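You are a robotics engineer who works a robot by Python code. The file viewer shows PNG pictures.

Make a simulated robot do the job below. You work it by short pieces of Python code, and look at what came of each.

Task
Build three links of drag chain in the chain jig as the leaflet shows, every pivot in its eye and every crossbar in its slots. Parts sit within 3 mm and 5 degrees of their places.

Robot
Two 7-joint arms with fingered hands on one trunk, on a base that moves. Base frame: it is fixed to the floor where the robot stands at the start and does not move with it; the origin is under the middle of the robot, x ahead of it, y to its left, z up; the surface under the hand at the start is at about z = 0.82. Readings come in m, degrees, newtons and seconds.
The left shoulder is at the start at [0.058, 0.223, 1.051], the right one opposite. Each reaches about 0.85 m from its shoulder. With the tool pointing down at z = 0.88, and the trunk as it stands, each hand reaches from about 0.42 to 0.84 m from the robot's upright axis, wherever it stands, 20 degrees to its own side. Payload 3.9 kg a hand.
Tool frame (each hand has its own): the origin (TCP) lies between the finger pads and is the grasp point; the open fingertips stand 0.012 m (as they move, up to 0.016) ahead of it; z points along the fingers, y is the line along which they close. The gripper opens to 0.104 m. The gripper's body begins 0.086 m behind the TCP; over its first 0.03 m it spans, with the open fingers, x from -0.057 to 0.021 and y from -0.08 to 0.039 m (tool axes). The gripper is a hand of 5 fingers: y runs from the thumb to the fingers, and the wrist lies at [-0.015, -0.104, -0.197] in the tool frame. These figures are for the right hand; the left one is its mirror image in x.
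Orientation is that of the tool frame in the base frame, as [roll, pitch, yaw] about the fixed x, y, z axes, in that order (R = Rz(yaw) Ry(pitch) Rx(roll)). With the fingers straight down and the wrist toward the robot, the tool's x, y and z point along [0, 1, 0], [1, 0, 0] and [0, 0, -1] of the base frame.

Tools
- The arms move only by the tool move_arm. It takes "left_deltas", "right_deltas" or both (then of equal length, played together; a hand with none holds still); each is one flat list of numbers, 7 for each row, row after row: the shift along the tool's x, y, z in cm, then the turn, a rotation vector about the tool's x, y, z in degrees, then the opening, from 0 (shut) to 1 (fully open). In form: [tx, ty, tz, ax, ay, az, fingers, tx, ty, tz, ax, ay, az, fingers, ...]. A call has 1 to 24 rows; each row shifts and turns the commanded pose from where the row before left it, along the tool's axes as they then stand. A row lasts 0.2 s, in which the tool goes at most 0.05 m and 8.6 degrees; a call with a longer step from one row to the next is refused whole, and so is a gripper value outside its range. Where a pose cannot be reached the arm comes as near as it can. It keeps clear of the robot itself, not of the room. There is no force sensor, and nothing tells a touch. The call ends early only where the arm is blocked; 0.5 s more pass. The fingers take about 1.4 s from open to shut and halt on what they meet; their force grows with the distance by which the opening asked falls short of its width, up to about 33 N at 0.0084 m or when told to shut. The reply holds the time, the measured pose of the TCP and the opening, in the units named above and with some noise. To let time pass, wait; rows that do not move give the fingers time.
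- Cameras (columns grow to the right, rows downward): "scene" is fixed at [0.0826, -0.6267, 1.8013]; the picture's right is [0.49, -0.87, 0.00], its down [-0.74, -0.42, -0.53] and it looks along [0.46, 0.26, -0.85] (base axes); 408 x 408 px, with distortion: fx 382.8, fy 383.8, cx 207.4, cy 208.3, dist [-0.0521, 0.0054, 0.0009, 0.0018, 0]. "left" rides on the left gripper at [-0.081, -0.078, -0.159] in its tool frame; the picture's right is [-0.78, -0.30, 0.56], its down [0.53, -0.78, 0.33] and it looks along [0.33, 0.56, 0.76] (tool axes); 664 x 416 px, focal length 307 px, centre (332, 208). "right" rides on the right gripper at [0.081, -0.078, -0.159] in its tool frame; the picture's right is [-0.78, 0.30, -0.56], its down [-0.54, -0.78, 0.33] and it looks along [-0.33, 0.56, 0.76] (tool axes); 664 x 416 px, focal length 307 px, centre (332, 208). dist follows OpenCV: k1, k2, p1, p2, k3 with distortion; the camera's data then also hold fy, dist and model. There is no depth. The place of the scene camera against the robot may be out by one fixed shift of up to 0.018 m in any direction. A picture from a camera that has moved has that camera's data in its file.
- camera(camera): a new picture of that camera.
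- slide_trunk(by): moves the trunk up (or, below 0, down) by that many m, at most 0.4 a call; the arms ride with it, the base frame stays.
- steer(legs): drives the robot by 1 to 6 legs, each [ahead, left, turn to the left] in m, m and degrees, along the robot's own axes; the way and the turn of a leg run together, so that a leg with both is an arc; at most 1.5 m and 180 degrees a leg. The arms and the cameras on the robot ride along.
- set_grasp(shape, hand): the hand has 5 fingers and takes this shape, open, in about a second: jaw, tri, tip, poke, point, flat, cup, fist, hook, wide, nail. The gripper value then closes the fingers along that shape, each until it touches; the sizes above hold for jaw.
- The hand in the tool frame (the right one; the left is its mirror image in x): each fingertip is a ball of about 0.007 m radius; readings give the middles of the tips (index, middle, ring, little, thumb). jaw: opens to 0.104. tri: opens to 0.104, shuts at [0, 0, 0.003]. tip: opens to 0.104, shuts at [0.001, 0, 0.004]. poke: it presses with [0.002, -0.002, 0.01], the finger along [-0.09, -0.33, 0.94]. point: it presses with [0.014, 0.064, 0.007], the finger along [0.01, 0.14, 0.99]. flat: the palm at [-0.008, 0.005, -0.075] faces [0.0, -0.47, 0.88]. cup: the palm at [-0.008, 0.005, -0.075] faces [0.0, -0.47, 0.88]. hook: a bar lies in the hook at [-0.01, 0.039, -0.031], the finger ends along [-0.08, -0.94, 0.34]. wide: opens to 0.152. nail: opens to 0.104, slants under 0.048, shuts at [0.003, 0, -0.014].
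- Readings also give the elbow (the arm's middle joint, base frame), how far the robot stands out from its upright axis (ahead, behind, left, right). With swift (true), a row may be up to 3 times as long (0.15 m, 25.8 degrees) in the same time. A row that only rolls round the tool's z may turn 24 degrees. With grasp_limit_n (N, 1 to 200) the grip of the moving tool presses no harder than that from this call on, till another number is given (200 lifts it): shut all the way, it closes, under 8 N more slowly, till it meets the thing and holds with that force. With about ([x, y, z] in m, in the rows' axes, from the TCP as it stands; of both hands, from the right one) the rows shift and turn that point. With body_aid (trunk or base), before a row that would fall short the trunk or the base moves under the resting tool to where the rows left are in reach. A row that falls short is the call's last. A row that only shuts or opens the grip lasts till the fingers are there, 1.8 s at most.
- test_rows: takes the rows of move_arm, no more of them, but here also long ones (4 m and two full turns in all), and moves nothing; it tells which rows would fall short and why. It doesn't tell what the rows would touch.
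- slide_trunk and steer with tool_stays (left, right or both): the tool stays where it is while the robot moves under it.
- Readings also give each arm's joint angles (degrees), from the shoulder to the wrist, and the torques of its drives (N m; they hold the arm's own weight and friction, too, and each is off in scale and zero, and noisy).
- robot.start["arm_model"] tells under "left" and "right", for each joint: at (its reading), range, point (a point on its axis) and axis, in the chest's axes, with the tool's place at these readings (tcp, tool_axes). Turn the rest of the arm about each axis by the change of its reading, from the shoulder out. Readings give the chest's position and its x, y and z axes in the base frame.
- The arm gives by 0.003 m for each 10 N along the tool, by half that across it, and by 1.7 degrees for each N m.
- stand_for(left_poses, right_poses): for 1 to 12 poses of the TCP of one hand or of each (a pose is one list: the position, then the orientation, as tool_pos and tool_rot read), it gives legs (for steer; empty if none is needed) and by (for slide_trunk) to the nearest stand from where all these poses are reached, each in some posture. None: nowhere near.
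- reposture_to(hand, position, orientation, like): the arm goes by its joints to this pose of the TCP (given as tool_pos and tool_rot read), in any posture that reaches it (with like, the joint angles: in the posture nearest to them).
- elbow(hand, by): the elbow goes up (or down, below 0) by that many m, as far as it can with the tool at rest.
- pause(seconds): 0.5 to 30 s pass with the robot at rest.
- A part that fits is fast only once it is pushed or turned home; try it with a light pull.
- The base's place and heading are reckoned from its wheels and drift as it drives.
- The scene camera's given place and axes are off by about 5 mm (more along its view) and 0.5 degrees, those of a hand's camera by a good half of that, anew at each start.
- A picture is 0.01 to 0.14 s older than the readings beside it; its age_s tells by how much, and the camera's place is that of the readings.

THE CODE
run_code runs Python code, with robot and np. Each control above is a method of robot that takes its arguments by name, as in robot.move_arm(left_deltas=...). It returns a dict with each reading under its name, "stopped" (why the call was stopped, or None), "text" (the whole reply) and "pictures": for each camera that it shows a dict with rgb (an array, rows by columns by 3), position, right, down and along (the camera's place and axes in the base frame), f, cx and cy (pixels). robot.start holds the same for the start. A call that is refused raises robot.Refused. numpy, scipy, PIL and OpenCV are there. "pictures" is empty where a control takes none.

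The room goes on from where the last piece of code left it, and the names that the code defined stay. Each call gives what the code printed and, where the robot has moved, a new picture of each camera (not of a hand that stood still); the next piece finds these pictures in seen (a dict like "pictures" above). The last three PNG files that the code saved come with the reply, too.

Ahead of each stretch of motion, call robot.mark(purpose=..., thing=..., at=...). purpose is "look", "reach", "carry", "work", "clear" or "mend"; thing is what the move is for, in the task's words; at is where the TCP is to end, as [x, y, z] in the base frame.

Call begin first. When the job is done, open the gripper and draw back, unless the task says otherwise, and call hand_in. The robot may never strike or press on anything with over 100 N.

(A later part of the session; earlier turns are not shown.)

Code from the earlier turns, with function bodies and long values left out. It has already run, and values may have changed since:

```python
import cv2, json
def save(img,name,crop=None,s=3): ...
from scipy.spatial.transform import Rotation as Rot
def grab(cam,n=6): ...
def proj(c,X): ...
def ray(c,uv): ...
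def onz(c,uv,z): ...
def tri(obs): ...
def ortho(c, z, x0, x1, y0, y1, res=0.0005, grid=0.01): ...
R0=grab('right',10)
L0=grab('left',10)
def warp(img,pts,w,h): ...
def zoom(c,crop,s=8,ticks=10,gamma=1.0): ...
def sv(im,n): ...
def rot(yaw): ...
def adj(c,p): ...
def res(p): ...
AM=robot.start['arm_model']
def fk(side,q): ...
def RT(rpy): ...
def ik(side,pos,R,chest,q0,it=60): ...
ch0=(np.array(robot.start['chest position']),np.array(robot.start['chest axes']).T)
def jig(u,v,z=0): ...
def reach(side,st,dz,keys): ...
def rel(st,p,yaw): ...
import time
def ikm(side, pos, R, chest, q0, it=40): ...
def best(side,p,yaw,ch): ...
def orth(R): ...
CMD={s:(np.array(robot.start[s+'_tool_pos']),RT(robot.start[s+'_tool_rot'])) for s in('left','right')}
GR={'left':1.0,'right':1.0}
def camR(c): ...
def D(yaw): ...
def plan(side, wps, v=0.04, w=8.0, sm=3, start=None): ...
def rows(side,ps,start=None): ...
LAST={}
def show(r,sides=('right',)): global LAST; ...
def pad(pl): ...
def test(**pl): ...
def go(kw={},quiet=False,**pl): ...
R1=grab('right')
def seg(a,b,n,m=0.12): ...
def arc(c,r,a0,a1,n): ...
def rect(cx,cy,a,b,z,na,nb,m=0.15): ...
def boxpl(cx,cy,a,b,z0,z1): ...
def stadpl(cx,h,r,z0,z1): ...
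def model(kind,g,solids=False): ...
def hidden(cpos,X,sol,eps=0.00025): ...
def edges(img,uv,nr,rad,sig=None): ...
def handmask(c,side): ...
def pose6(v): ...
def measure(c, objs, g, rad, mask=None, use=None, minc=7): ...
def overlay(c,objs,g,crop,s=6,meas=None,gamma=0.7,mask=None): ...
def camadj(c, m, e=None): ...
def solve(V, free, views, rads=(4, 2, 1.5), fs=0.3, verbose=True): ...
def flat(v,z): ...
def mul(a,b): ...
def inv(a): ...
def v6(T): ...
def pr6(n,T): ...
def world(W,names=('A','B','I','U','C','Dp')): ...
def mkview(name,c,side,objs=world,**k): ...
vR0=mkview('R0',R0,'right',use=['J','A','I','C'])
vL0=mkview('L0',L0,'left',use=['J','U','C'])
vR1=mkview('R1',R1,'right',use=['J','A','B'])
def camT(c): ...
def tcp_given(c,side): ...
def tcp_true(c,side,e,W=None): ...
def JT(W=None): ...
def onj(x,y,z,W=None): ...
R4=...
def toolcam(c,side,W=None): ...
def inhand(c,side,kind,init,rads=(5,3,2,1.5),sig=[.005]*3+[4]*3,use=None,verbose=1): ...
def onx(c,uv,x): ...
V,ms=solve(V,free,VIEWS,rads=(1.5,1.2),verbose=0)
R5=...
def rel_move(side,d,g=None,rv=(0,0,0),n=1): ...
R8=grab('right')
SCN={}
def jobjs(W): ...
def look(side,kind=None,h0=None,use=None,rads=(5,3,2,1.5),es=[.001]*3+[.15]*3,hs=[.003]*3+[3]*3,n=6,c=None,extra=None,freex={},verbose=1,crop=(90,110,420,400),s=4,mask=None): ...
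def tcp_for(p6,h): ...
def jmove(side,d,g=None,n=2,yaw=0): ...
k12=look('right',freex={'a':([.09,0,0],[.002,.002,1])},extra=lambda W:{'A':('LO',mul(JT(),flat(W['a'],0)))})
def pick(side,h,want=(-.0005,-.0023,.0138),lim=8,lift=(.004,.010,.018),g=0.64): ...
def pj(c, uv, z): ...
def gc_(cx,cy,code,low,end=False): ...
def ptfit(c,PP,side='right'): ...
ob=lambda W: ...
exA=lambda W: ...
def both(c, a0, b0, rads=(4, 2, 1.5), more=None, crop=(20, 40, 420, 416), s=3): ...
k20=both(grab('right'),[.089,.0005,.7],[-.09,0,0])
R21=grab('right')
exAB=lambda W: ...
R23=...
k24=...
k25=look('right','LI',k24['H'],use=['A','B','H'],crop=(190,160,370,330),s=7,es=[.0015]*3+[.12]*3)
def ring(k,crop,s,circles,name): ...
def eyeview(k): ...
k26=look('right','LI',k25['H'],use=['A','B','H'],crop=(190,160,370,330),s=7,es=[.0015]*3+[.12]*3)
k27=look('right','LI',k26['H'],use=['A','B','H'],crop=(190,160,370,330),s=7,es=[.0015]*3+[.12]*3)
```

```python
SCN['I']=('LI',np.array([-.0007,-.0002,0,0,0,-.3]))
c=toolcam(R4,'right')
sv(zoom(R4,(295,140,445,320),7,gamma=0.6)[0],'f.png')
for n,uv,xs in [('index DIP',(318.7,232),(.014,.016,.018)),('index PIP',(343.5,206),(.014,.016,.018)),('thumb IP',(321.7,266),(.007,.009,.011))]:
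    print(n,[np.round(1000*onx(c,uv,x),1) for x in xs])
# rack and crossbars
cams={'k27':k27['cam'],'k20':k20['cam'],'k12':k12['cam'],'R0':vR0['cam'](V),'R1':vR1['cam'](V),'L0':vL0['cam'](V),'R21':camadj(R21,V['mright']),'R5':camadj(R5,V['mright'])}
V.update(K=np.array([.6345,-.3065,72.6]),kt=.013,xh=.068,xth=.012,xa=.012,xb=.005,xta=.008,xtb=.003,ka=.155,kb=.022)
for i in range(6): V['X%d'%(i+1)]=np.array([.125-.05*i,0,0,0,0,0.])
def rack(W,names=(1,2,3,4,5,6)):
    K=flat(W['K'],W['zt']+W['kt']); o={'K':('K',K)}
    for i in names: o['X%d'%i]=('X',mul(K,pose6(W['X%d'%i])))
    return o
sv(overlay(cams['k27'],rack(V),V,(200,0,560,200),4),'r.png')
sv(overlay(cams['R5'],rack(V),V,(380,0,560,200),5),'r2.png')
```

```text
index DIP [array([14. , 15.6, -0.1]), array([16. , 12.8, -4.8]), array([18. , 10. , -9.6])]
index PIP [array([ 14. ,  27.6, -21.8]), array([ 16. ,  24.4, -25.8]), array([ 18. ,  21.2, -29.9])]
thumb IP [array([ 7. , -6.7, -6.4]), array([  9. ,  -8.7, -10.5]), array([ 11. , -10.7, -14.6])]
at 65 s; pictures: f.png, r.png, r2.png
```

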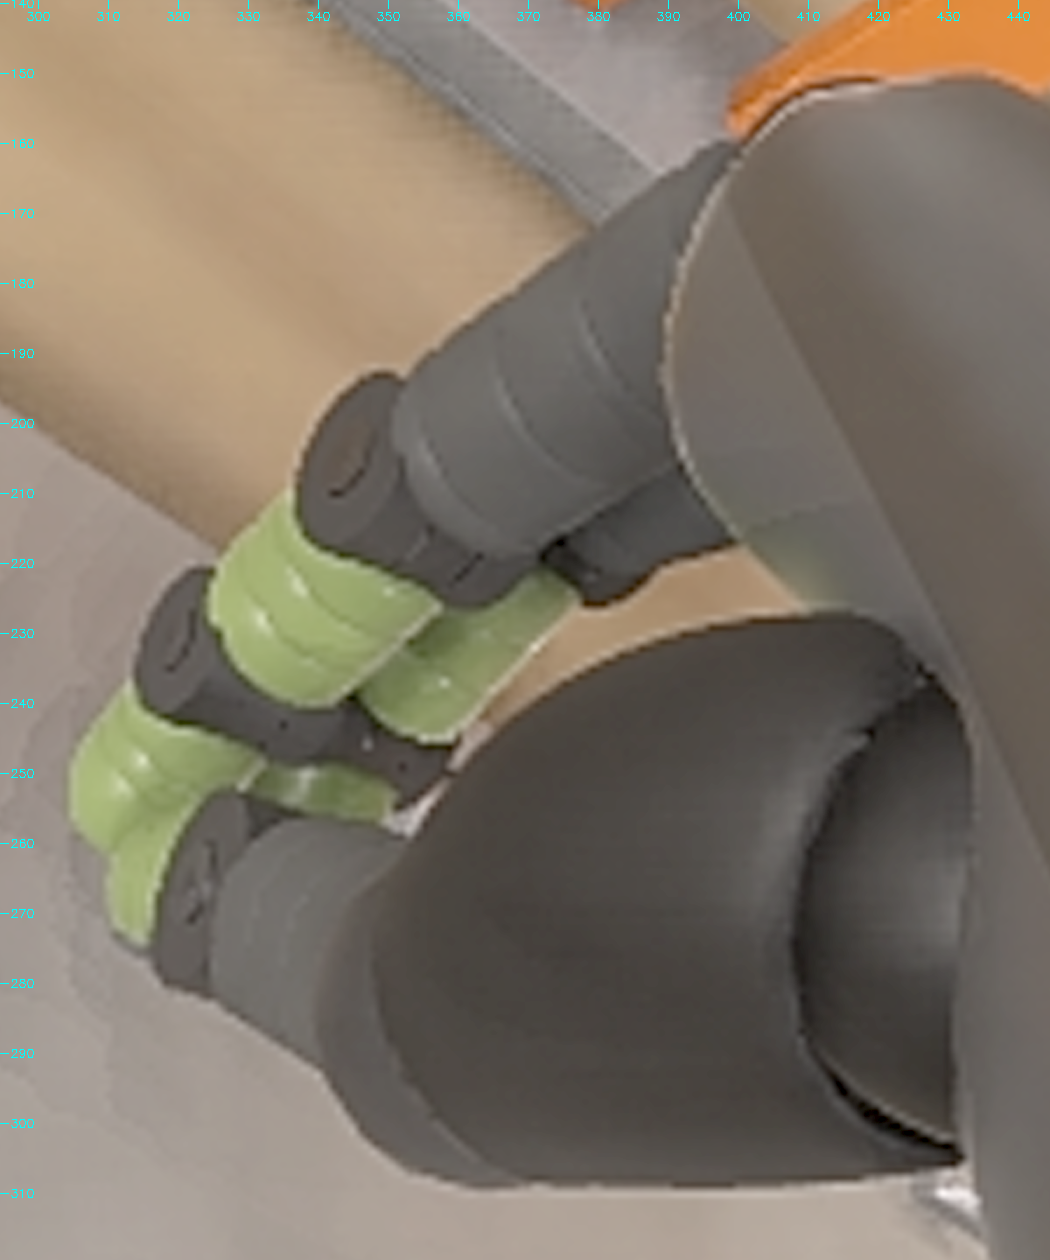

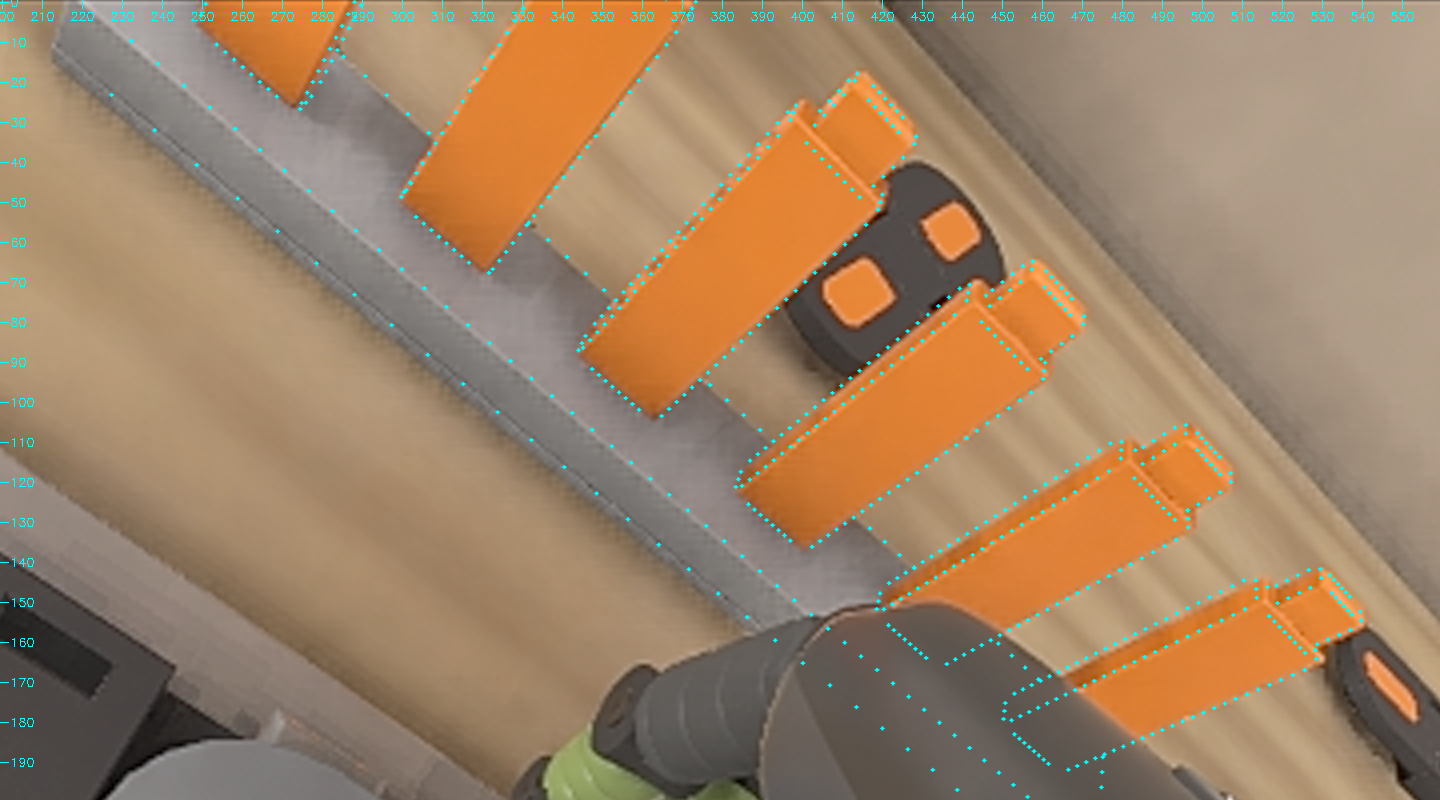

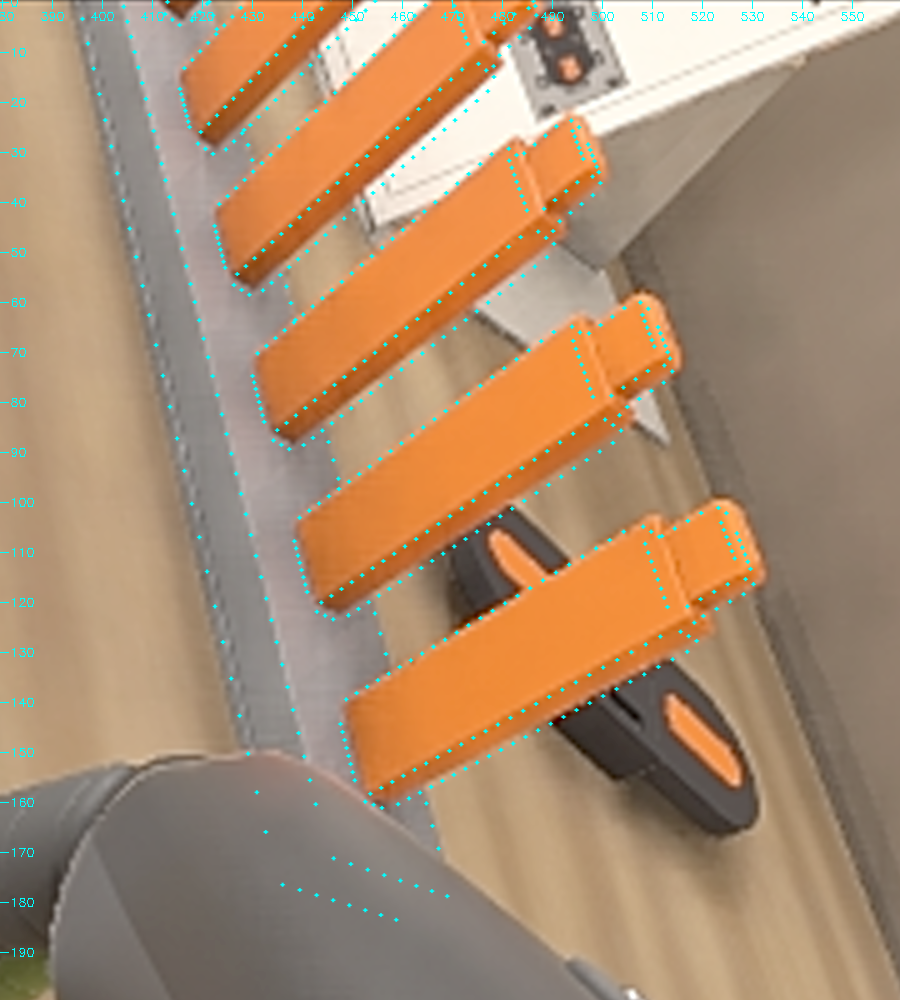

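```python
def cview(name,c,side,e0,objs,use):
    V['e_'+name]=np.array(e0,float); return mkview(name,c,side,objs=objs,use=use)
def jr(W):
    o=jobjs(W); o.update(rack(W)); return o
RX=['K']+['X%d'%i for i in range(1,7)]
def jr0(W): o=rack(W); o['J']=('J',JT(W)); return o
vs=[cview('k27',k27['c'],'right',k27['W']['e'],jr0,RX),cview('k20',k20['c'],'right',k20['W']['e'],jr0,RX),cview('k12',k12['c'],'right',k12['W']['e'],jr0,RX),cview('k24',k24['c'],'right',k24['W']['e'],jr0,RX),
    cview('R0',R0,'right',V['e_R0'],jr0,RX),cview('R1',R1,'right',V['e_R1'],jr0,RX),cview('L0',L0,'left',V['e_L0'],jr0,RX),cview('R5',R5,'right',np.zeros(6),jr0,RX),cview('R23',R23,'right',np.zeros(6),jr0,RX),cview('R8',R8,'right',np.zeros(6),jr0,RX)]
fr={'K':(V['K'],[.003,.003,1])}
for v in vs: fr['e_'+v['name']]=(V['e_'+v['name']].copy(),[.0007]*3+[.1]*3)
for k in 'kt ka kb xa xb xh xth xta xtb'.split(): fr[k]=(V[k],.002)
for i in range(1,7): fr['X%d'%i]=(V['X%d'%i].copy(),[.001,.001,.0001,.7,.7,1.5])
t0=time.time(); V,ms=solve(V,fr,vs,rads=(3,2,1.5)); print(time.time()-t0)
sv(overlay(vs[0]['cam'](V),rack(V),V,(330,0,560,200),6,ms[0]),'r.png')
sv(overlay(vs[8]['cam'](V),rack(V),V,(100,0,230,150),8,ms[8]),'r2.png')
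```

```text
k27 {'K': (69, 0.1), 'X1': (10, 0.24), 'X2': (59, 0.2), 'X3': (69, 0.14), 'X4': (69, 0.11), 'X5': (60, 0.11), 'X6': (48, 0.08)}
k20 {'K': (79, 0.08), 'X2': (8, 0.19), 'X3': (39, 0.32), 'X4': (102, 0.14), 'X5': (69, 0.14), 'X6': (62, 0.12)}
k12 {'K': (48, 0.21), 'X1': (70, 0.17), 'X2': (69, 0.14), 'X3': (34, 0.15), 'X4': (18, 0.15), 'X5': (10, 0.06)}
k24 {'K': (71, 0.08), 'X1': (19, 0.24), 'X2': (73, 0.22), 'X3': (69, 0.16), 'X4': (69, 0.13), 'X5': (51, 0.16), 'X6': (40, 0.11)}
R0 {'K': (119, 0.15), 'X1': (70, 0.11), 'X2': (67, 0.11), 'X3': (67, 0.14), 'X4': (67, 0.23), 'X5': (71, 0.14), 'X6': (73, 0.17)}
R1 {'K': (71, 0.2), 'X1': (68, 0.07), 'X2': (68, 0.12), 'X3': (68, 0.09), 'X4': (68, 0.1), 'X5': (60, 0.1), 'X6': (36, 0.22)}
L0 {'K': (86, 0.13), 'X1': (74, 0.13), 'X2': (69, 0.2), 'X3': (66, 0.1), 'X4': (66, 0.12), 'X5': (23, 0.18)}
R5 {'K': (78, 0.18), 'X1': (1, 0.17), 'X2': (23, 0.07), 'X3': (51, 0.09), 'X4': (70, 0.15), 'X5': (71, 0.24), 'X6': (67, 0.2)}
R23 {'K': (44, 0.22), 'X5': (28, 0.14), 'X6': (62, 0.14)}
R8 {'K': (66, 0.15), 'X1': (13, 0.07), 'X2': (46, 0.12), 'X3': (69, 0.17), 'X4': (71, 0.26), 'X5': (37, 0.29), 'X6': (15, 0.41)}
K [ 634.73 -305.73   72.66] +- [0.38 0.3  0.05]
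kt [11.89] +- [0.1]
ka [155.89] +- [0.17]
kb [22.22] +- [0.06]
xa [11.99] +- [0.03]
xb [3.88] +- [0.06]
xh [70.57] +- [0.15]
xth [10.94] +- [0.11]
xta [8.02] +- [0.05]
xtb [2.99] +- [0.1]
X1 [125.61  -0.35  -0.01  -0.2   -0.16   0.02] +- [0.18 0.29 0.09 0.24 0.12 0.68]
X2 [75.23 -0.01  0.01 -0.07 -0.14  0.98] +- [0.15 0.25 0.09 0.21 0.1  0.54]
X3 [24.8   0.06  0.03 -0.01 -0.01 -0.22] +- [0.14 0.23 0.08 0.19 0.09 0.59]
X4 [-25.45  -0.04   0.01  -0.18   0.02  -0.86] +- [0.14 0.21 0.07 0.18 0.08 0.51]
X5 [-75.65   0.2    0.02  -0.03  -0.03  -0.22] +- [0.15 0.17 0.07 0.16 0.11 0.47]
X6 [-125.83    0.12    0.07   -0.12   -0.09    0.9 ] +- [0.17 0.24 0.08 0.19 0.11 0.61]
8.826497316360474
at 65 s; pictures: r.png, r2.png
```

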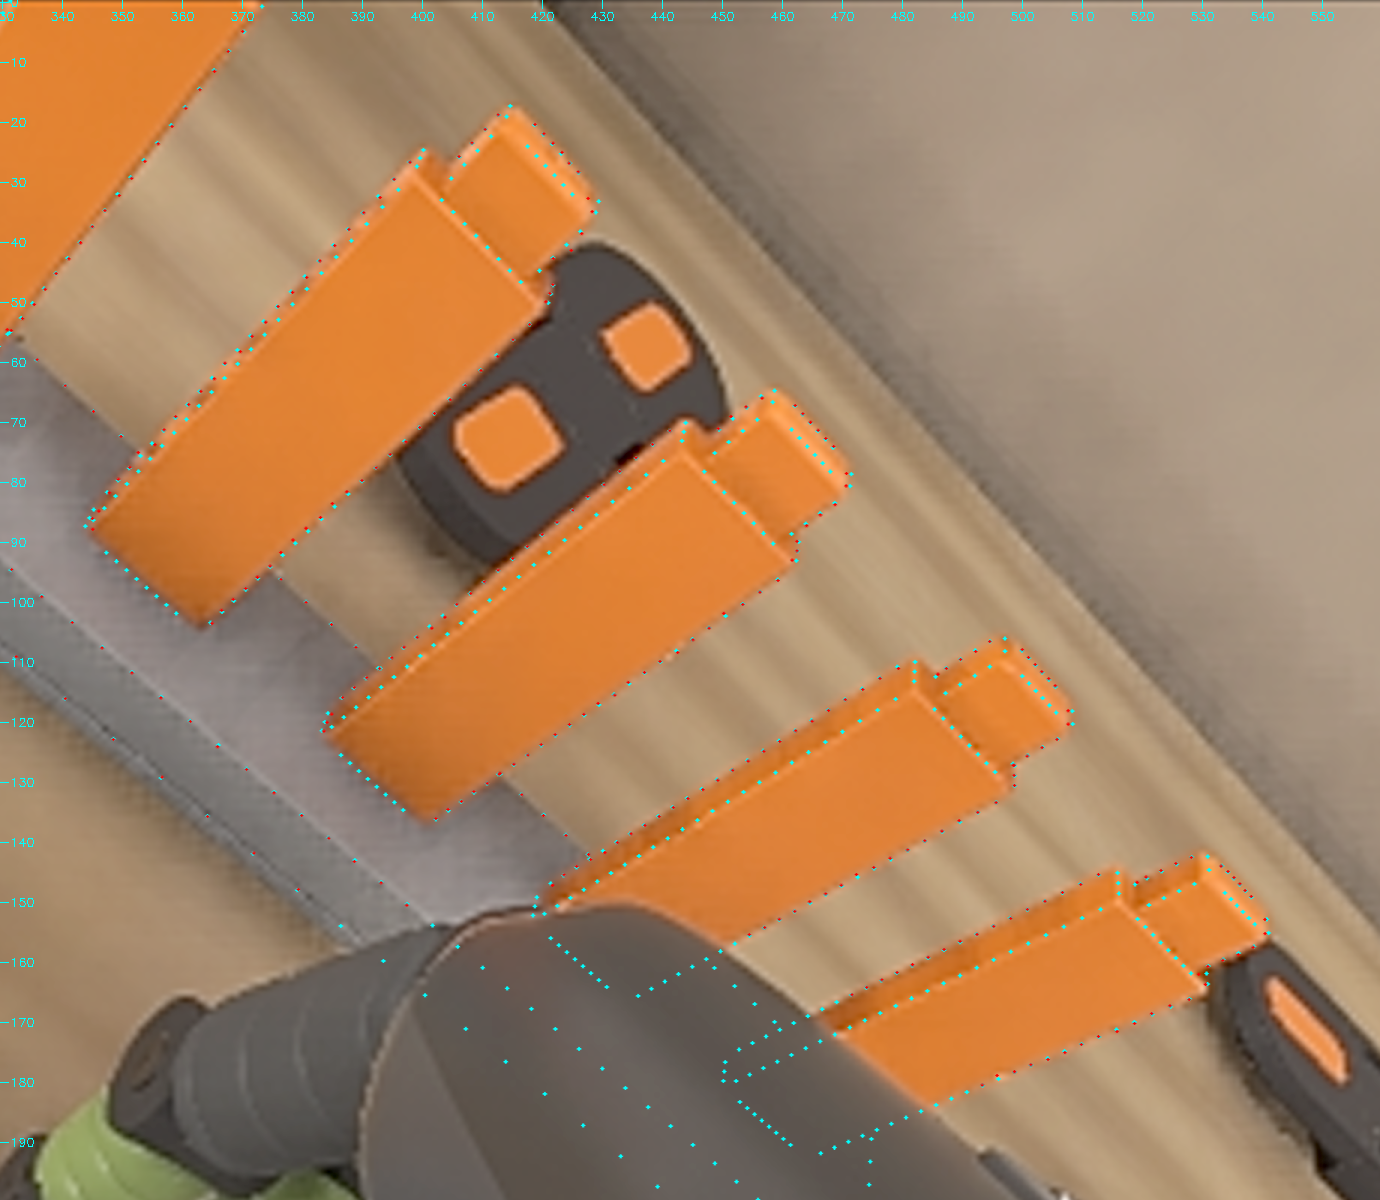

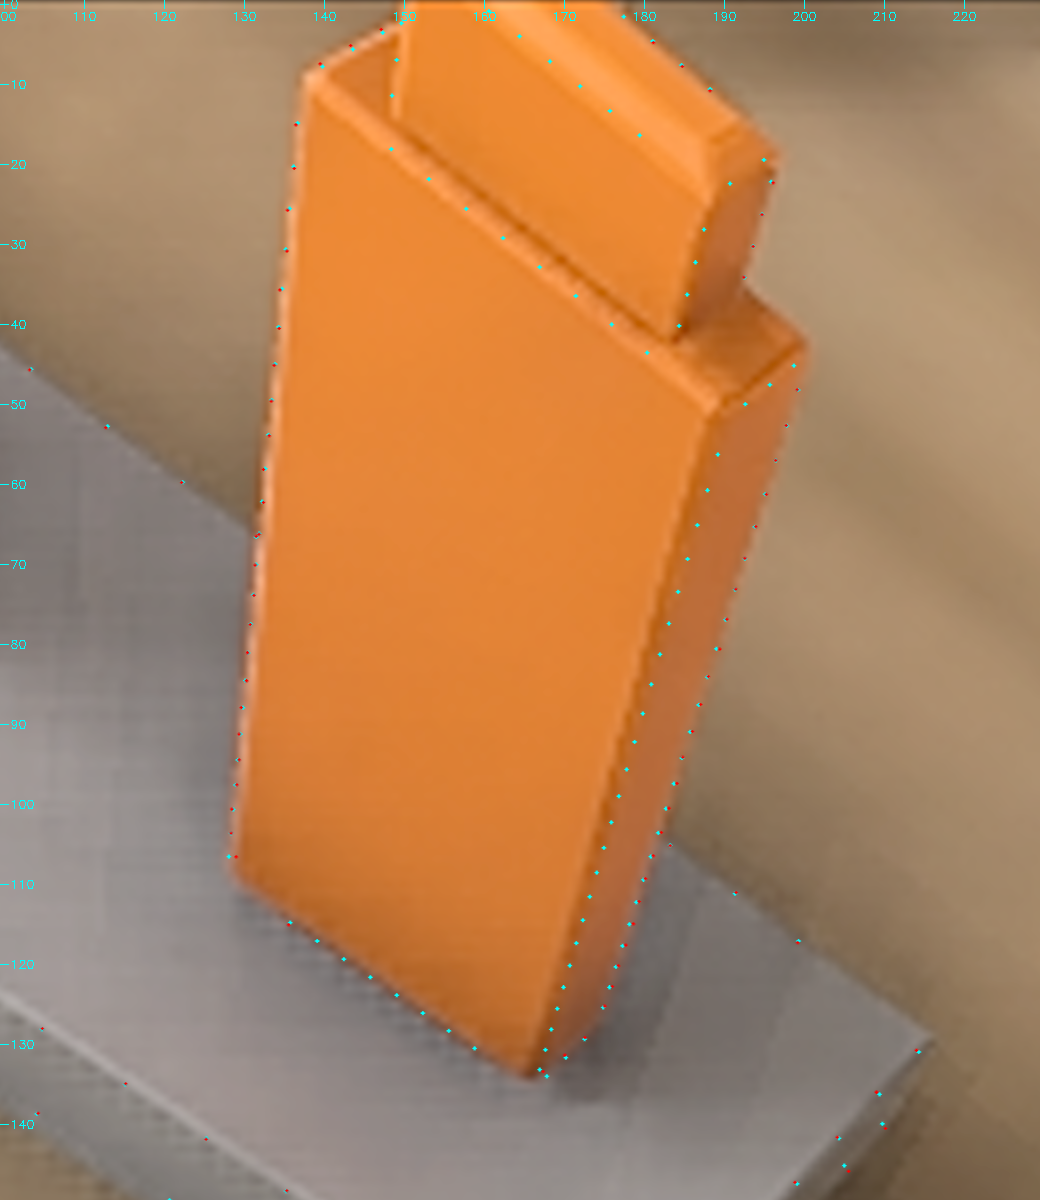

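```python
def barT(i): return rack(V)['X%d'%i][1]
def bar_tcp(i,dz=0):
    t,R=barT(i); return t+[0,0,V['xh']-0.0055+dz],D(V['K'][2])
p,R=CMD['right']
rel=[(p+[0,0,.0005],R,0.64)]+[(p+[0,0,z],R,0.66) for z in(.006,.018)]
t_,R_=bar_tcp(1); GR['right']=0.66
pr=plan('right',[(p+[0.01,0.003,0.06],R,0.6),(t_+[-0.06,-0.01,0.055],R_,0.3),(t_+[0,0,0.05],R_,0.26),(t_+[0,0,0.012],R_,0.26,0.015)],v=0.035,start=rel[-1][:2])
t=test(right=rel+pr)
if 'every row' in t['text']:
    robot.mark(purpose='clear',thing='lower inner plate',at=(p+[0,0,.018]).tolist())
    r=go(right=rel,quiet=True)
    robot.mark(purpose='reach',thing='crossbar 1',at=t_.tolist())
    r=go(right=pr)
    kb=look('right',extra=lambda W:rack(W),use=RX,crop=(150,150,450,380),s=4)
    S30=grab('scene',12)
```

```text
15 rows: right hand would fall short: row 12 (row 12: joint 1, 2 at its end (1 is at the shoulder); short by 0.017 m and 0.0 degrees; another posture of the arm reaches the last pose; with body_aid the robot looks for a place from which the rows are in reach)
right fingertips at the last pose, as now bent (base frame): [[0.706, -0.186, 0.905], [0.7, -0.203, 0.905], [0.661, -0.208, 0.974], [0.656, -0.219, 0.98], [0.639, -0.175, 0.906]]
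at 65 s; pictures: scene
```

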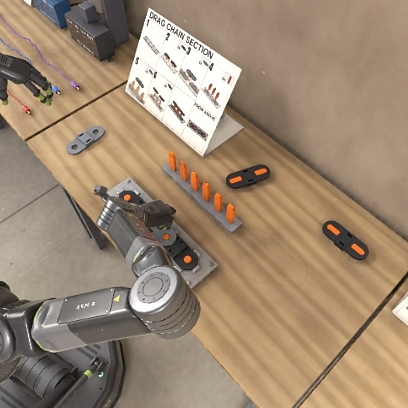

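```python
def ikf(side,pos,R,chest,q0,it=40):
    cp,cR=chest; p=cR.T@(np.array(pos)-cp); Rt=cR.T@R; rg=np.array(AM[side]['range']).copy(); rg[3,0]=10; q=np.array(q0,float)
    for k in range(it):
        x,Rx,pts,ax=fk(side,q); e=np.r_[p-x,0.3*Rot.from_matrix(Rt@Rx.T).as_rotvec()]
        J=np.r_[np.cross(ax,x-pts).T,0.3*ax.T]; Jp=J.T@np.linalg.inv(J@J.T+1e-4*np.eye(6))
        g=np.exp(-(q-rg[:,0])/8)-np.exp(-(rg[:,1]-q)/8); g=g/max(np.linalg.norm(g),0.05)*(4 if k<it-6 else 0)
        dq=np.degrees(Jp@e)+(np.eye(7)-Jp@J)@g
        dq*=min(1,10/max(abs(dq).max(),1e-9)); q=q+dq
    return q,np.linalg.norm(e),min((q-rg[:,0]).min(),(rg[:,1]-q).min())
TT={'JL':onj(.09,-.019,.08),'JLn':onj(.09,.019,.1),'JR':onj(-.09,.019,.08),'JRt':onj(-.135,.019,.11),'X1':bar_tcp(1)[0],'X1t':bar_tcp(1,.04)[0],'X2':bar_tcp(2)[0],'X3':bar_tcp(3)[0],'X6':bar_tcp(6)[0]}
qn=LAST['right_joint angles']
for st,dz in [((0,0,0),0),((0,0,0),-.06),((0,0,0),-.12),((0,.08,0),0),((0,.08,0),-.06),((0.02,.12,0),0),((0.0,0,12),0),((0.0,0,20),0),((0.0,0.05,10),-.05)]:
    Rz=RT([0,0,st[2]]); ch=(Rz@(ch0[0]-[.0055,.0024,0])+[st[0]+.0055,st[1]+.0024,dz],Rz@ch0[1])
    out=[]
    for k,p in TT.items():
        q,e,m=ikf('right',p,D(72.6),ch,qn,it=30); out.append('%s:%s'%(k,'%d'%m if e<.002 else 'X'))
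    print(st,dz,' '.join(out))
print(ikf('right',TT['X1'],D(72.6),ch0,qn))
```

```text
(0, 0, 0) 0 JL:7 JLn:7 JR:10 JRt:13 X1:-5 X1t:-5 X2:1 X3:7 X6:24
(0, 0, 0) -0.06 JL:7 JLn:7 JR:14 JRt:17 X1:-6 X1t:-7 X2:1 X3:7 X6:24
(0, 0, 0) -0.12 JL:6 JLn:6 JR:19 JRt:24 X1:-7 X1t:-9 X2:0 X3:6 X6:23
(0, 0.08, 0) 0 JL:18 JLn:18 JR:17 JRt:22 X1:2 X1t:2 X2:8 X3:13 X6:27
(0, 0.08, 0) -0.06 JL:18 JLn:19 JR:21 JRt:23 X1:2 X1t:1 X2:8 X3:14 X6:27
(0.02, 0.12, 0) 0 JL:22 JLn:15 JR:19 JRt:25 X1:8 X1t:8 X2:13 X3:19 X6:31
(0.0, 0, 12) 0 JL:16 JLn:11 JR:3 JRt:7 X1:11 X1t:11 X2:18 X3:24 X6:45
(0.0, 0, 20) 0 JL:10 JLn:5 JR:0 JRt:5 X1:22 X1t:23 X2:30 X3:38 X6:32
(0.0, 0.05, 10) -0.05 JL:20 JLn:14 JR:12 JRt:8 X1:14 X1t:13 X2:20 X3:26 X6:46
(array([-60.1462968 , 152.06440149,  63.93284576,  77.86703063,  75.27455457, -63.7779913 ,  73.11183327]), np.float64(2.0429893601420535e-15), np.float64(-5.064401492349617))
at 65 s; pictures: none, as the robot has not moved
```

```python
ql=[103.2, 40.5, -51.0, 89.0, 98.3, -94.4, -7.1]
def chest(st,dz=0):
    Rz=RT([0,0,st[2]]); return (Rz@(ch0[0]-[.0055,.0024,0])+[st[0]+.0055,st[1]+.0024,dz],Rz@ch0[1])
for st,dz in [((0.0,0.05,9),0),((0.02,0.08,5),0),((0.03,0.10,3),0),((0.04,0.10,0),0),((0.04,0.12,0),0),((0.05,0.12,3),0),((0.05,0.14,0),0)]:
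    ch=chest(st,dz); out=[]
    for k,p in TT.items():
        q,e,m=ikf('right',p,D(72.6),ch,qn,it=30); out.append('%s:%s'%(k,'%d'%m if e<.002 else 'X'))
    q,e,m=ikf('left',[.635,.14,.832],D(-12),ch,ql,it=30); out.append('lU:%d(%d) %.3f'%(m,q[3],e))
    q,e,m=ikf('right',[.635,.14,.832],D(168),ch,qn,it=50); out.append('rU:%d(%d) %.3f'%(m,q[3],e))
    print(st,dz,' '.join(out))
```

```text
(0.0, 0.05, 9) 0 JL:18 JLn:12 JR:9 JRt:14 X1:12 X1t:12 X2:18 X3:24 X6:43 lU:-6(3) 0.017 rU:-17(57) 0.000
(0.02, 0.08, 5) 0 JL:17 JLn:10 JR:11 JRt:17 X1:11 X1t:12 X2:18 X3:23 X6:40 lU:21(31) 0.000 rU:-17(62) 0.000
(0.03, 0.1, 3) 0 JL:17 JLn:10 JR:13 JRt:19 X1:12 X1t:12 X2:18 X3:23 X6:38 lU:30(42) 0.000 rU:-16(65) 0.000
(0.04, 0.1, 0) 0 JL:17 JLn:11 JR:13 JRt:19 X1:9 X1t:9 X2:15 X3:20 X6:35 lU:32(53) 0.000 rU:-19(64) 0.000
(0.04, 0.12, 0) 0 JL:18 JLn:11 JR:16 JRt:22 X1:10 X1t:11 X2:16 X3:21 X6:35 lU:32(52) 0.000 rU:-16(66) 0.000
(0.05, 0.12, 3) 0 JL:13 JLn:7 JR:13 JRt:19 X1:16 X1t:16 X2:22 X3:28 X6:43 lU:32(51) 0.000 rU:-11(74) 0.000
(0.05, 0.14, 0) 0 JL:17 JLn:10 JR:18 JRt:23 X1:13 X1t:14 X2:19 X3:24 X6:36 lU:34(54) 0.000 rU:-13(71) 0.000
at 65 s; pictures: none, as the robot has not moved
```

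```python
p,R=CMD['right']; GR['right']=0.66
robot.mark(purpose='clear',thing='lower inner plate',at=(p+[0.02,0,.10]).tolist())
rel=[(p+[0,0,.0005],R,0.64)]+[(p+[0,0,z],R,0.66) for z in(.006,.018)]
pr=plan('right',[(p+[0.005,0,0.06],R,0.6),(p+[0.03,-0.02,0.10],D(72.66),0.3)],v=0.035,start=rel[-1][:2],sm=2)
r=go(right=rel+pr)
k28=look('right',use=['A','B','I'],es=[.0015]*3+[.12]*3,crop=(40,100,460,416),s=3)
robot.mark(purpose='reach',thing='crossbar 1',at=bar_tcp(1)[0].tolist())
r=robot.steer(legs=[[0.04,0.11,0]]); print(r['text'])
R29=grab('right'); L29=grab('left'); S29=grab('scene',12)
```

```text
t 68.1 stopped None
right [0.5031, -0.2757, 0.9453] [179.9, 0.3, 72.9] err mm [1.  0.9 2.2] deg [-0.3 -0.   0.2] gap 0.0347
  q [-29.4, 126.0, 46.2, 119.6, 76.8, -68.0, 80.5] tq [11.45, 7.24, 6.43, -3.18, -0.73, 0.03, 0.12]
  tips [[0.0083, 0.0241, 0.0043], [-0.0078, 0.0236, 0.0037], [-0.0245, -0.0076, -0.0544], [-0.0362, -0.0083, -0.0624], [-0.0004, -0.0263, 0.0036]]
None {'A': (208, 0.4), 'B': (142, 0.33), 'I': (241, 0.26)}
e [-0.09 -0.52  0.18 -0.07 -0.11 -0.12] +- [0.35 0.42 0.24 0.08 0.07 0.05]
tcp [ 502.39 -275.31  943.44 -179.84    0.34   72.85]
t: 69.7
left_tool_pos: [0.5606, 0.2719, 1.0786]
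left_tool_rot: [179.8, 0.1, 30.1]
left_finger_gap: 0.1036
left_shape: jaw
left_fingertips: [[-0.0056, 0.0574, 0.0023], [0.0109, 0.0595, 0.0046], [0.0282, 0.0601, -0.0002], [0.0431, 0.0572, -0.0189], [-0.0005, -0.0578, 0.002]]
left_joint angles: [104.0, 40.8, -52.3, 88.9, 99.0, -93.7, -7.1]
left_joint torques: [16.77, -1.1, 4.89, 0.55, 0.23, 0.93, -0.07]
left_elbow: [0.3585, 0.533, 1.0797]
right_tool_pos: [0.5437, -0.1661, 0.9443]
right_tool_rot: [180.0, 0.4, 72.8]
right_finger_gap: 0.0306
right_shape: tri
right_fingertips: [[0.0084, 0.0228, 0.0043], [-0.0078, 0.023, 0.0035], [-0.0245, -0.0076, -0.0544], [-0.0362, -0.0083, -0.0624], [-0.0005, -0.024, 0.0029]]
right_joint angles: [-29.4, 126.0, 46.2, 119.6, 76.7, -67.9, 80.4]
right_joint torques: [12.05, 5.91, 6.49, -3.07, -0.63, -0.01, 0.09]
right_elbow: [0.2359, -0.3707, 1.1963]
trunk travel left (down, up): [-0.174, 0.218]
robot x, y, heading: [0.04, 0.1086, 0.2]
stands out: [0.595, 0.424, 0.506, 0.557]
chest position: [0.0619, 0.11, 1.0549]
chest axes: [[0.9853, -0.0016, -0.171], [0.0015, 1.0, -0.0008], [0.171, 0.0006, 0.9853]]
at 70 s; pictures: scene, right, left, r.png
```

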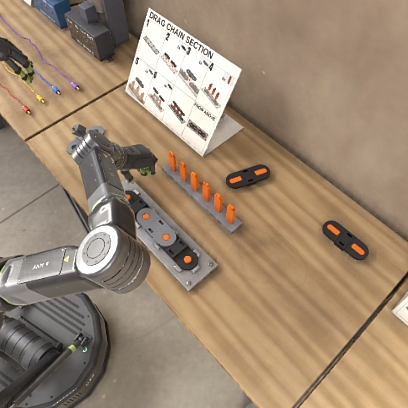

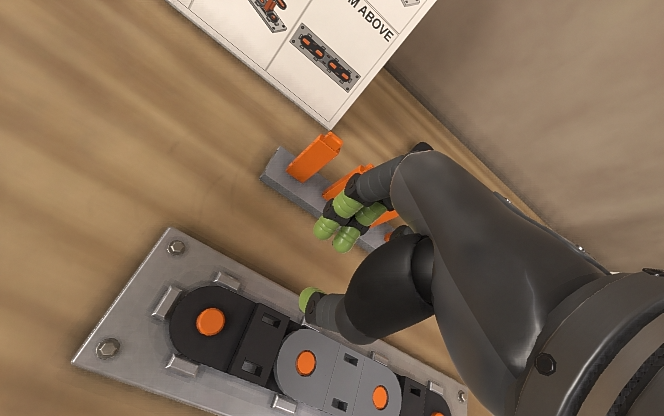

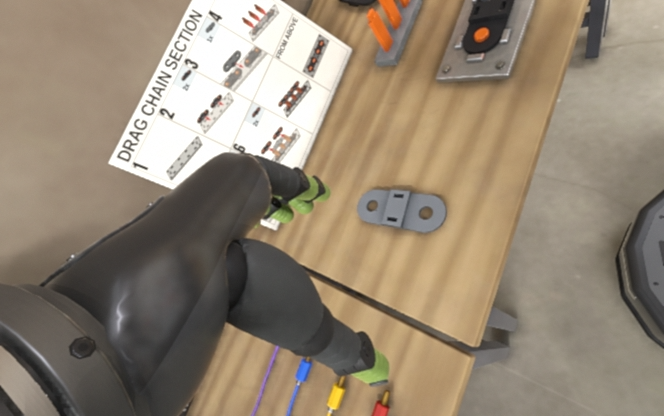

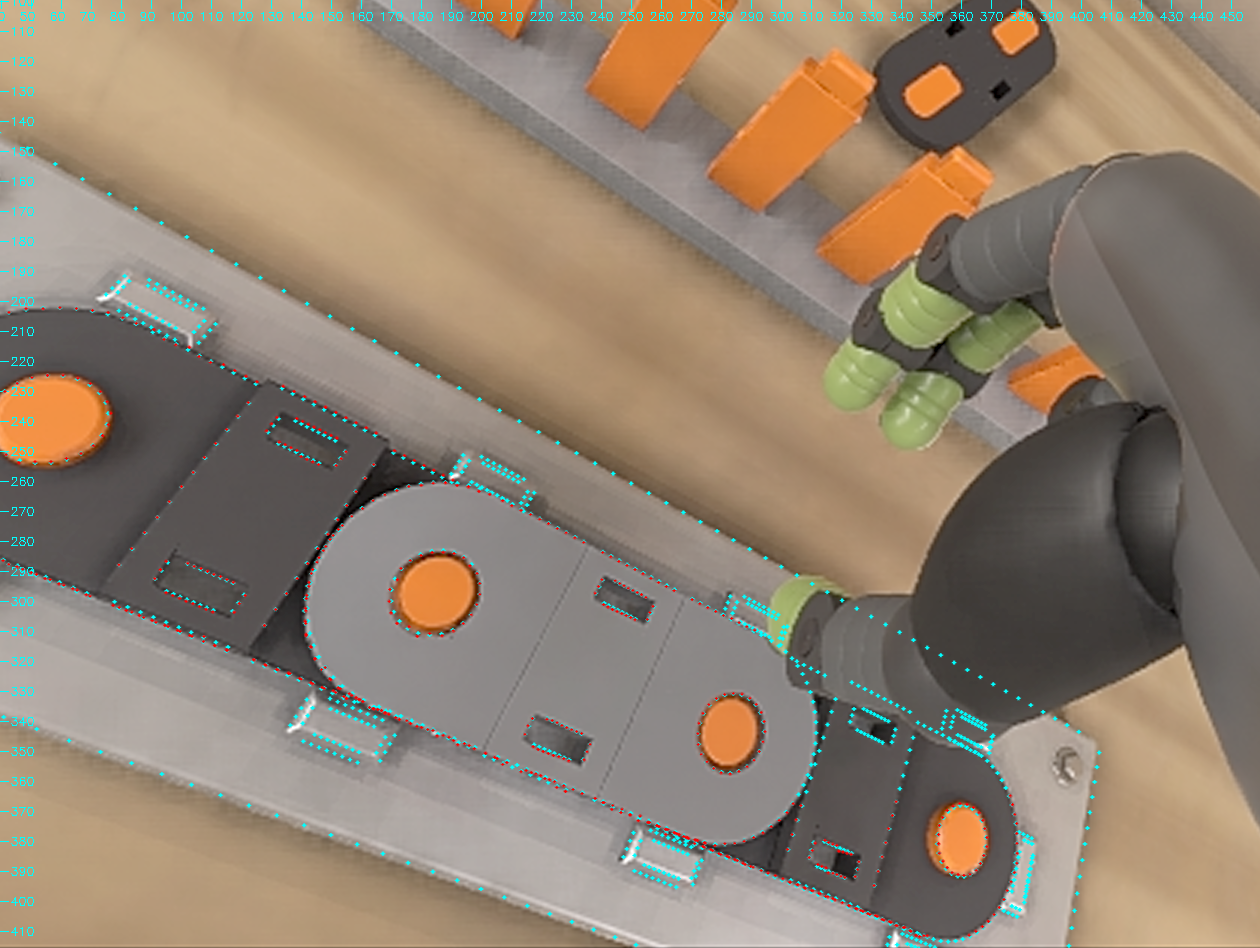

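```python
def dr_apply(c,d):
    # d: x, y, yaw of the wheels' drift, about the jig's middle
    Rz=RT([0,0,d[2]]); o=np.array([.47,-.255,0]); q=dict(c); q['position']=o+Rz@(c['position']-o)+[d[0],d[1],0]
    for k in('right','down','along'): q[k]=Rz@c[k]
    return q
def low(W):
    J=JT(W); o={'J':('J',J),'A':('LO',mul(J,flat(W['a'],0))),'B':('LO',mul(J,flat(W['b_'],0))),'I':('LI',mul(J,flat(W['i'],0)))}; o.update(rack(W)); o['U']=('UI',flat(W['U'],W['zt'])); return o
V.update(a=np.array([.0891,.0003,.7]),b_=np.array([-.0903,0,.4]),i=np.array([-.0007,-.0002,-.3]),dr=np.zeros(3),e_R29=np.zeros(6),e_L29=np.zeros(6))
vs=[cview('k28',k28['c'],'right',k28['W']['e'],low,['A','B','I','K','X2','X3','X4']),
 dict(name='R29',cam=lambda W:camadj(dr_apply(R29,W['dr']),W['mright'],W['e_R29']),objs=low,use=['A','B','I','K','X1'],mask=handmask(R29,'right')),
 dict(name='L29',cam=lambda W:camadj(dr_apply(L29,W['dr']),W['mleft'],W['e_L29']),objs=low,use=['A','U','K','X1'],mask=handmask(L29,'left'))]
fr={'dr':(0,[.005,.005,.5]),'e_k28':(0,[.001]*3+[.12]*3),'e_R29':(0,[.001]*3+[.12]*3),'e_L29':(0,[.001]*3+[.12]*3)}
V,ms=solve(V,fr,vs,rads=(6,4,2),verbose=0)
for k in('a','b_','i'): fr[k]=(V[k].copy(),[.0007,.0007,.5])
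V,ms=solve(V,fr,vs,rads=(2,1.5),verbose=2)
sv(overlay(vs[1]['cam'](V),low(V),V,(140,110,470,416),4,ms[1]),'r.png')
```

```text
k28 {'A': (206, 0.29), 'B': (141, 0.17), 'I': (242, 0.2), 'K': (85, 0.36), 'X2': (79, 0.23), 'X3': (67, 0.14), 'X4': (55, 0.27)}
R29 {'A': (227, 0.29), 'B': (66, 0.47), 'I': (153, 0.17), 'K': (52, 0.35), 'X1': (67, 0.25)}
L29 {'A': (178, 0.31), 'K': (57, 0.22), 'X1': (69, 0.53), 'U': (293, 0.22)}
dr [ 0.87 -2.83  0.32] +- [0.92 0.76 0.09]
e_k28 [-0.11 -0.45  0.41  0.04 -0.1   0.01] +- [0.34 0.34 0.21 0.06 0.06 0.05]
e_R29 [-2.26 -0.61  0.31 -0.08 -0.16  0.09] +- [0.66 0.77 0.52 0.08 0.07 0.07]
e_L29 [ 1.61 -1.38  1.56 -0.24 -0.07  0.18] +- [0.76 0.77 0.64 0.07 0.08 0.08]
a [89.46 -0.7   0.75] +- [0.15 0.12 0.08]
b_ [-89.59  -0.88   0.41] +- [0.21 0.18 0.12]
i [-0.3  -0.63 -0.11] +- [0.15 0.13 0.08]
at 70 s; pictures: r.png
```

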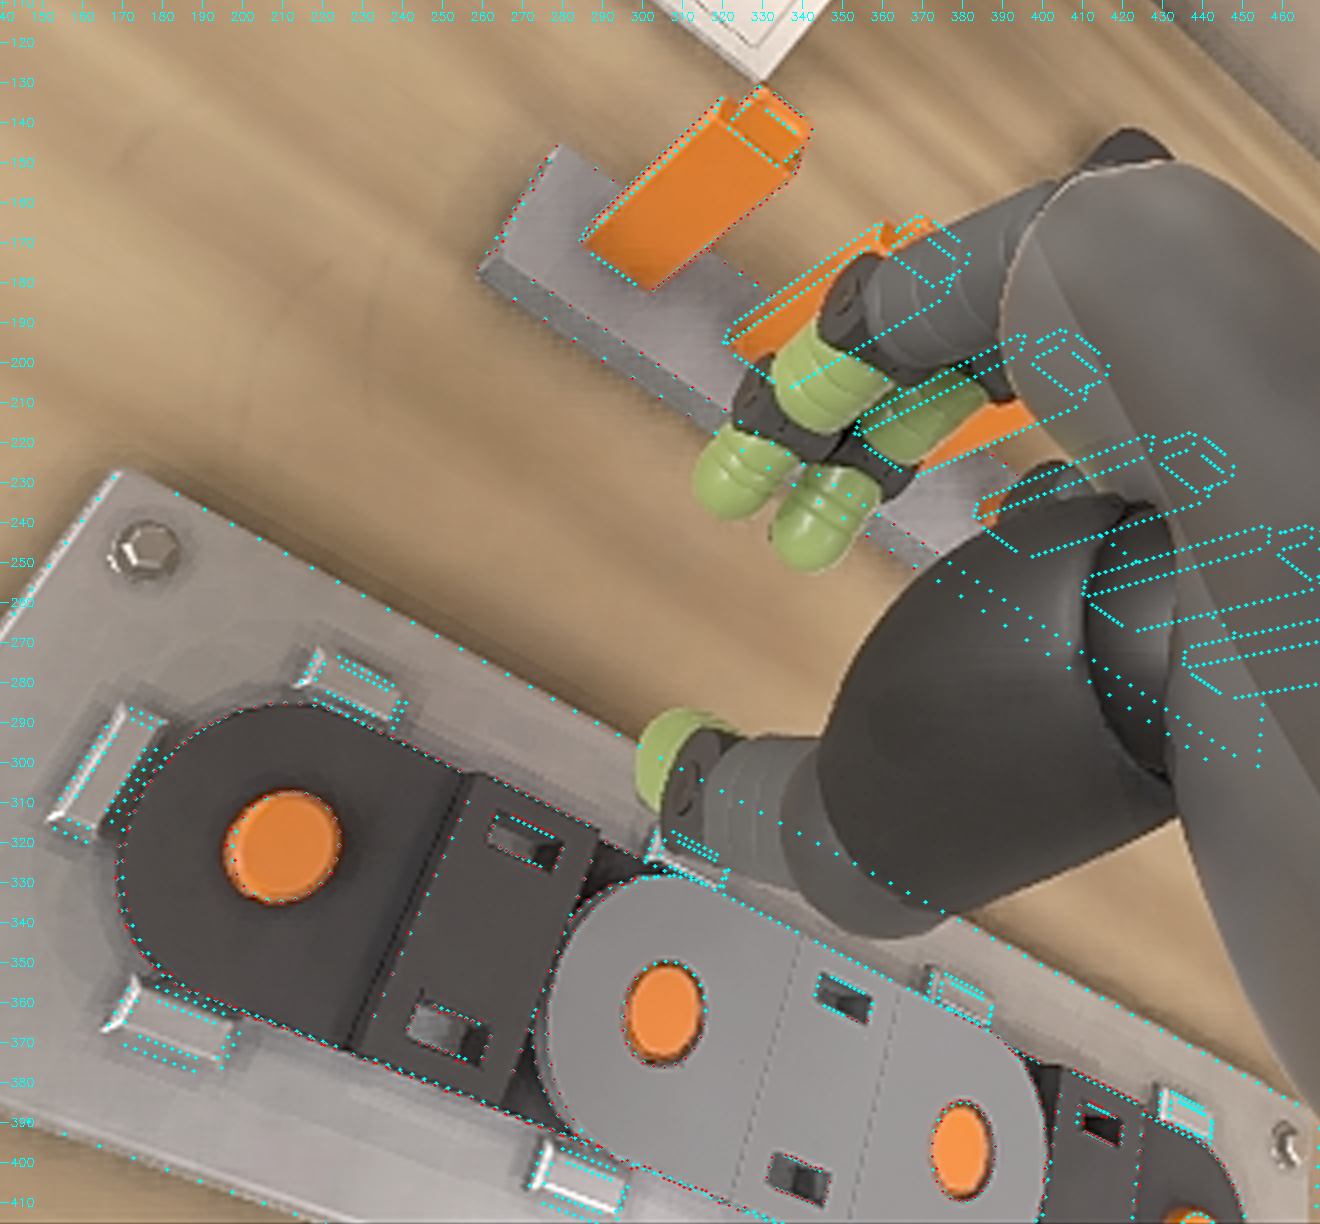

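```python
SCN['A']=('LO',np.r_[V['a'][:2],0,0,0,V['a'][2]]);SCN['B']=('LO',np.r_[V['b_'][:2],0,0,0,V['b_'][2]]);SCN['I']=('LI',np.r_[V['i'][:2],0,0,0,V['i'][2]])
drL=V['dr'].copy(); V['e_R29']=np.zeros(6)
V,ms=solve(V,{'dr':(drL,[.003,.003,.2]),'e_R29':(0,[.0007]*3+[.12]*3)},[vs[1]],rads=(3,2,1.5),verbose=2)
DR={'right':V['dr'].copy(),'left':drL}
_grab=grab
def grab(cam,n=6):
    c=_grab(cam,n); return dr_apply(c,DR[cam]) if cam in DR else c
CMD['right']=tcp_true(dr_apply(R29,DR['right']),'right',V['e_R29']); pr6('tcp',CMD['right'])
CMD['left']=tcp_given(dr_apply(L29,DR['left']),'left')
LEFT=[1,2,3,4,5,6]
t_,R_=bar_tcp(1)
pr=plan('right',[(t_+[0,0,0.048],R_,0.24),(t_+[0,0,0.008],R_,0.24,0.012)],v=0.03)
t=test(right=pr)
if 'every row' in t['text']:
    r=go(right=pr)
    kb=look('right',extra=lambda W:rack(W,LEFT),use=RX,crop=(200,170,420,380),s=6,es=[.0015]*3+[.12]*3)
    pr6('bar in tool',mul(inv(kb['T']),barT(1)))
```

```text
R29 {'A': (227, 0.3), 'B': (66, 0.48), 'I': (154, 0.18), 'K': (52, 0.35), 'X1': (67, 0.26)}
dr [ 1.35 -0.94  0.26] +- [0.82 0.73 0.1 ]
e_R29 [-0.79  0.36  0.92 -0.08 -0.17  0.04] +- [0.59 0.65 0.49 0.08 0.07 0.08]
tcp [ 543.91 -166.08  943.36 -179.88    0.27   72.89]
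10 rows: every row is in reach
right fingertips at the last pose, as now bent (base frame): [[0.696, -0.185, 0.901], [0.69, -0.201, 0.901], [0.657, -0.208, 0.96], [0.652, -0.218, 0.967], [0.648, -0.179, 0.902]]
t 72.1 stopped None
right [0.6723, -0.1862, 0.9069] [179.8, 0.3, 72.6] err mm [-0.2 -0.3  3.3] deg [-0.3 -0.1 -0.1] gap 0.0263
  q [-45.9, 138.1, 47.5, 90.3, 79.8, -54.8, 68.7] tq [15.56, 3.94, 6.42, -3.59, -0.6, 0.34, 0.11]
  tips [[0.0088, 0.0189, 0.0041], [-0.0084, 0.0188, 0.0041], [-0.0245, -0.0076, -0.0544], [-0.0362, -0.0083, -0.0624], [0.0, -0.0216, 0.0037]]
None {'K': (79, 0.18), 'X1': (60, 0.19), 'X2': (6, 0.87), 'X3': (11, 0.24), 'X4': (27, 0.28), 'X5': (7, 0.36)}
e [-1.75 -0.36  0.54 -0.02 -0.07  0.14] +- [0.38 0.28 0.46 0.07 0.08 0.06]
tcp [ 672.74 -185.01  905.33  179.98    0.27   72.8 ]
bar in tool [ -0.6    0.02  74.81 179.82   0.43   0.12]
at 72 s; pictures: scene, right, r.png
```

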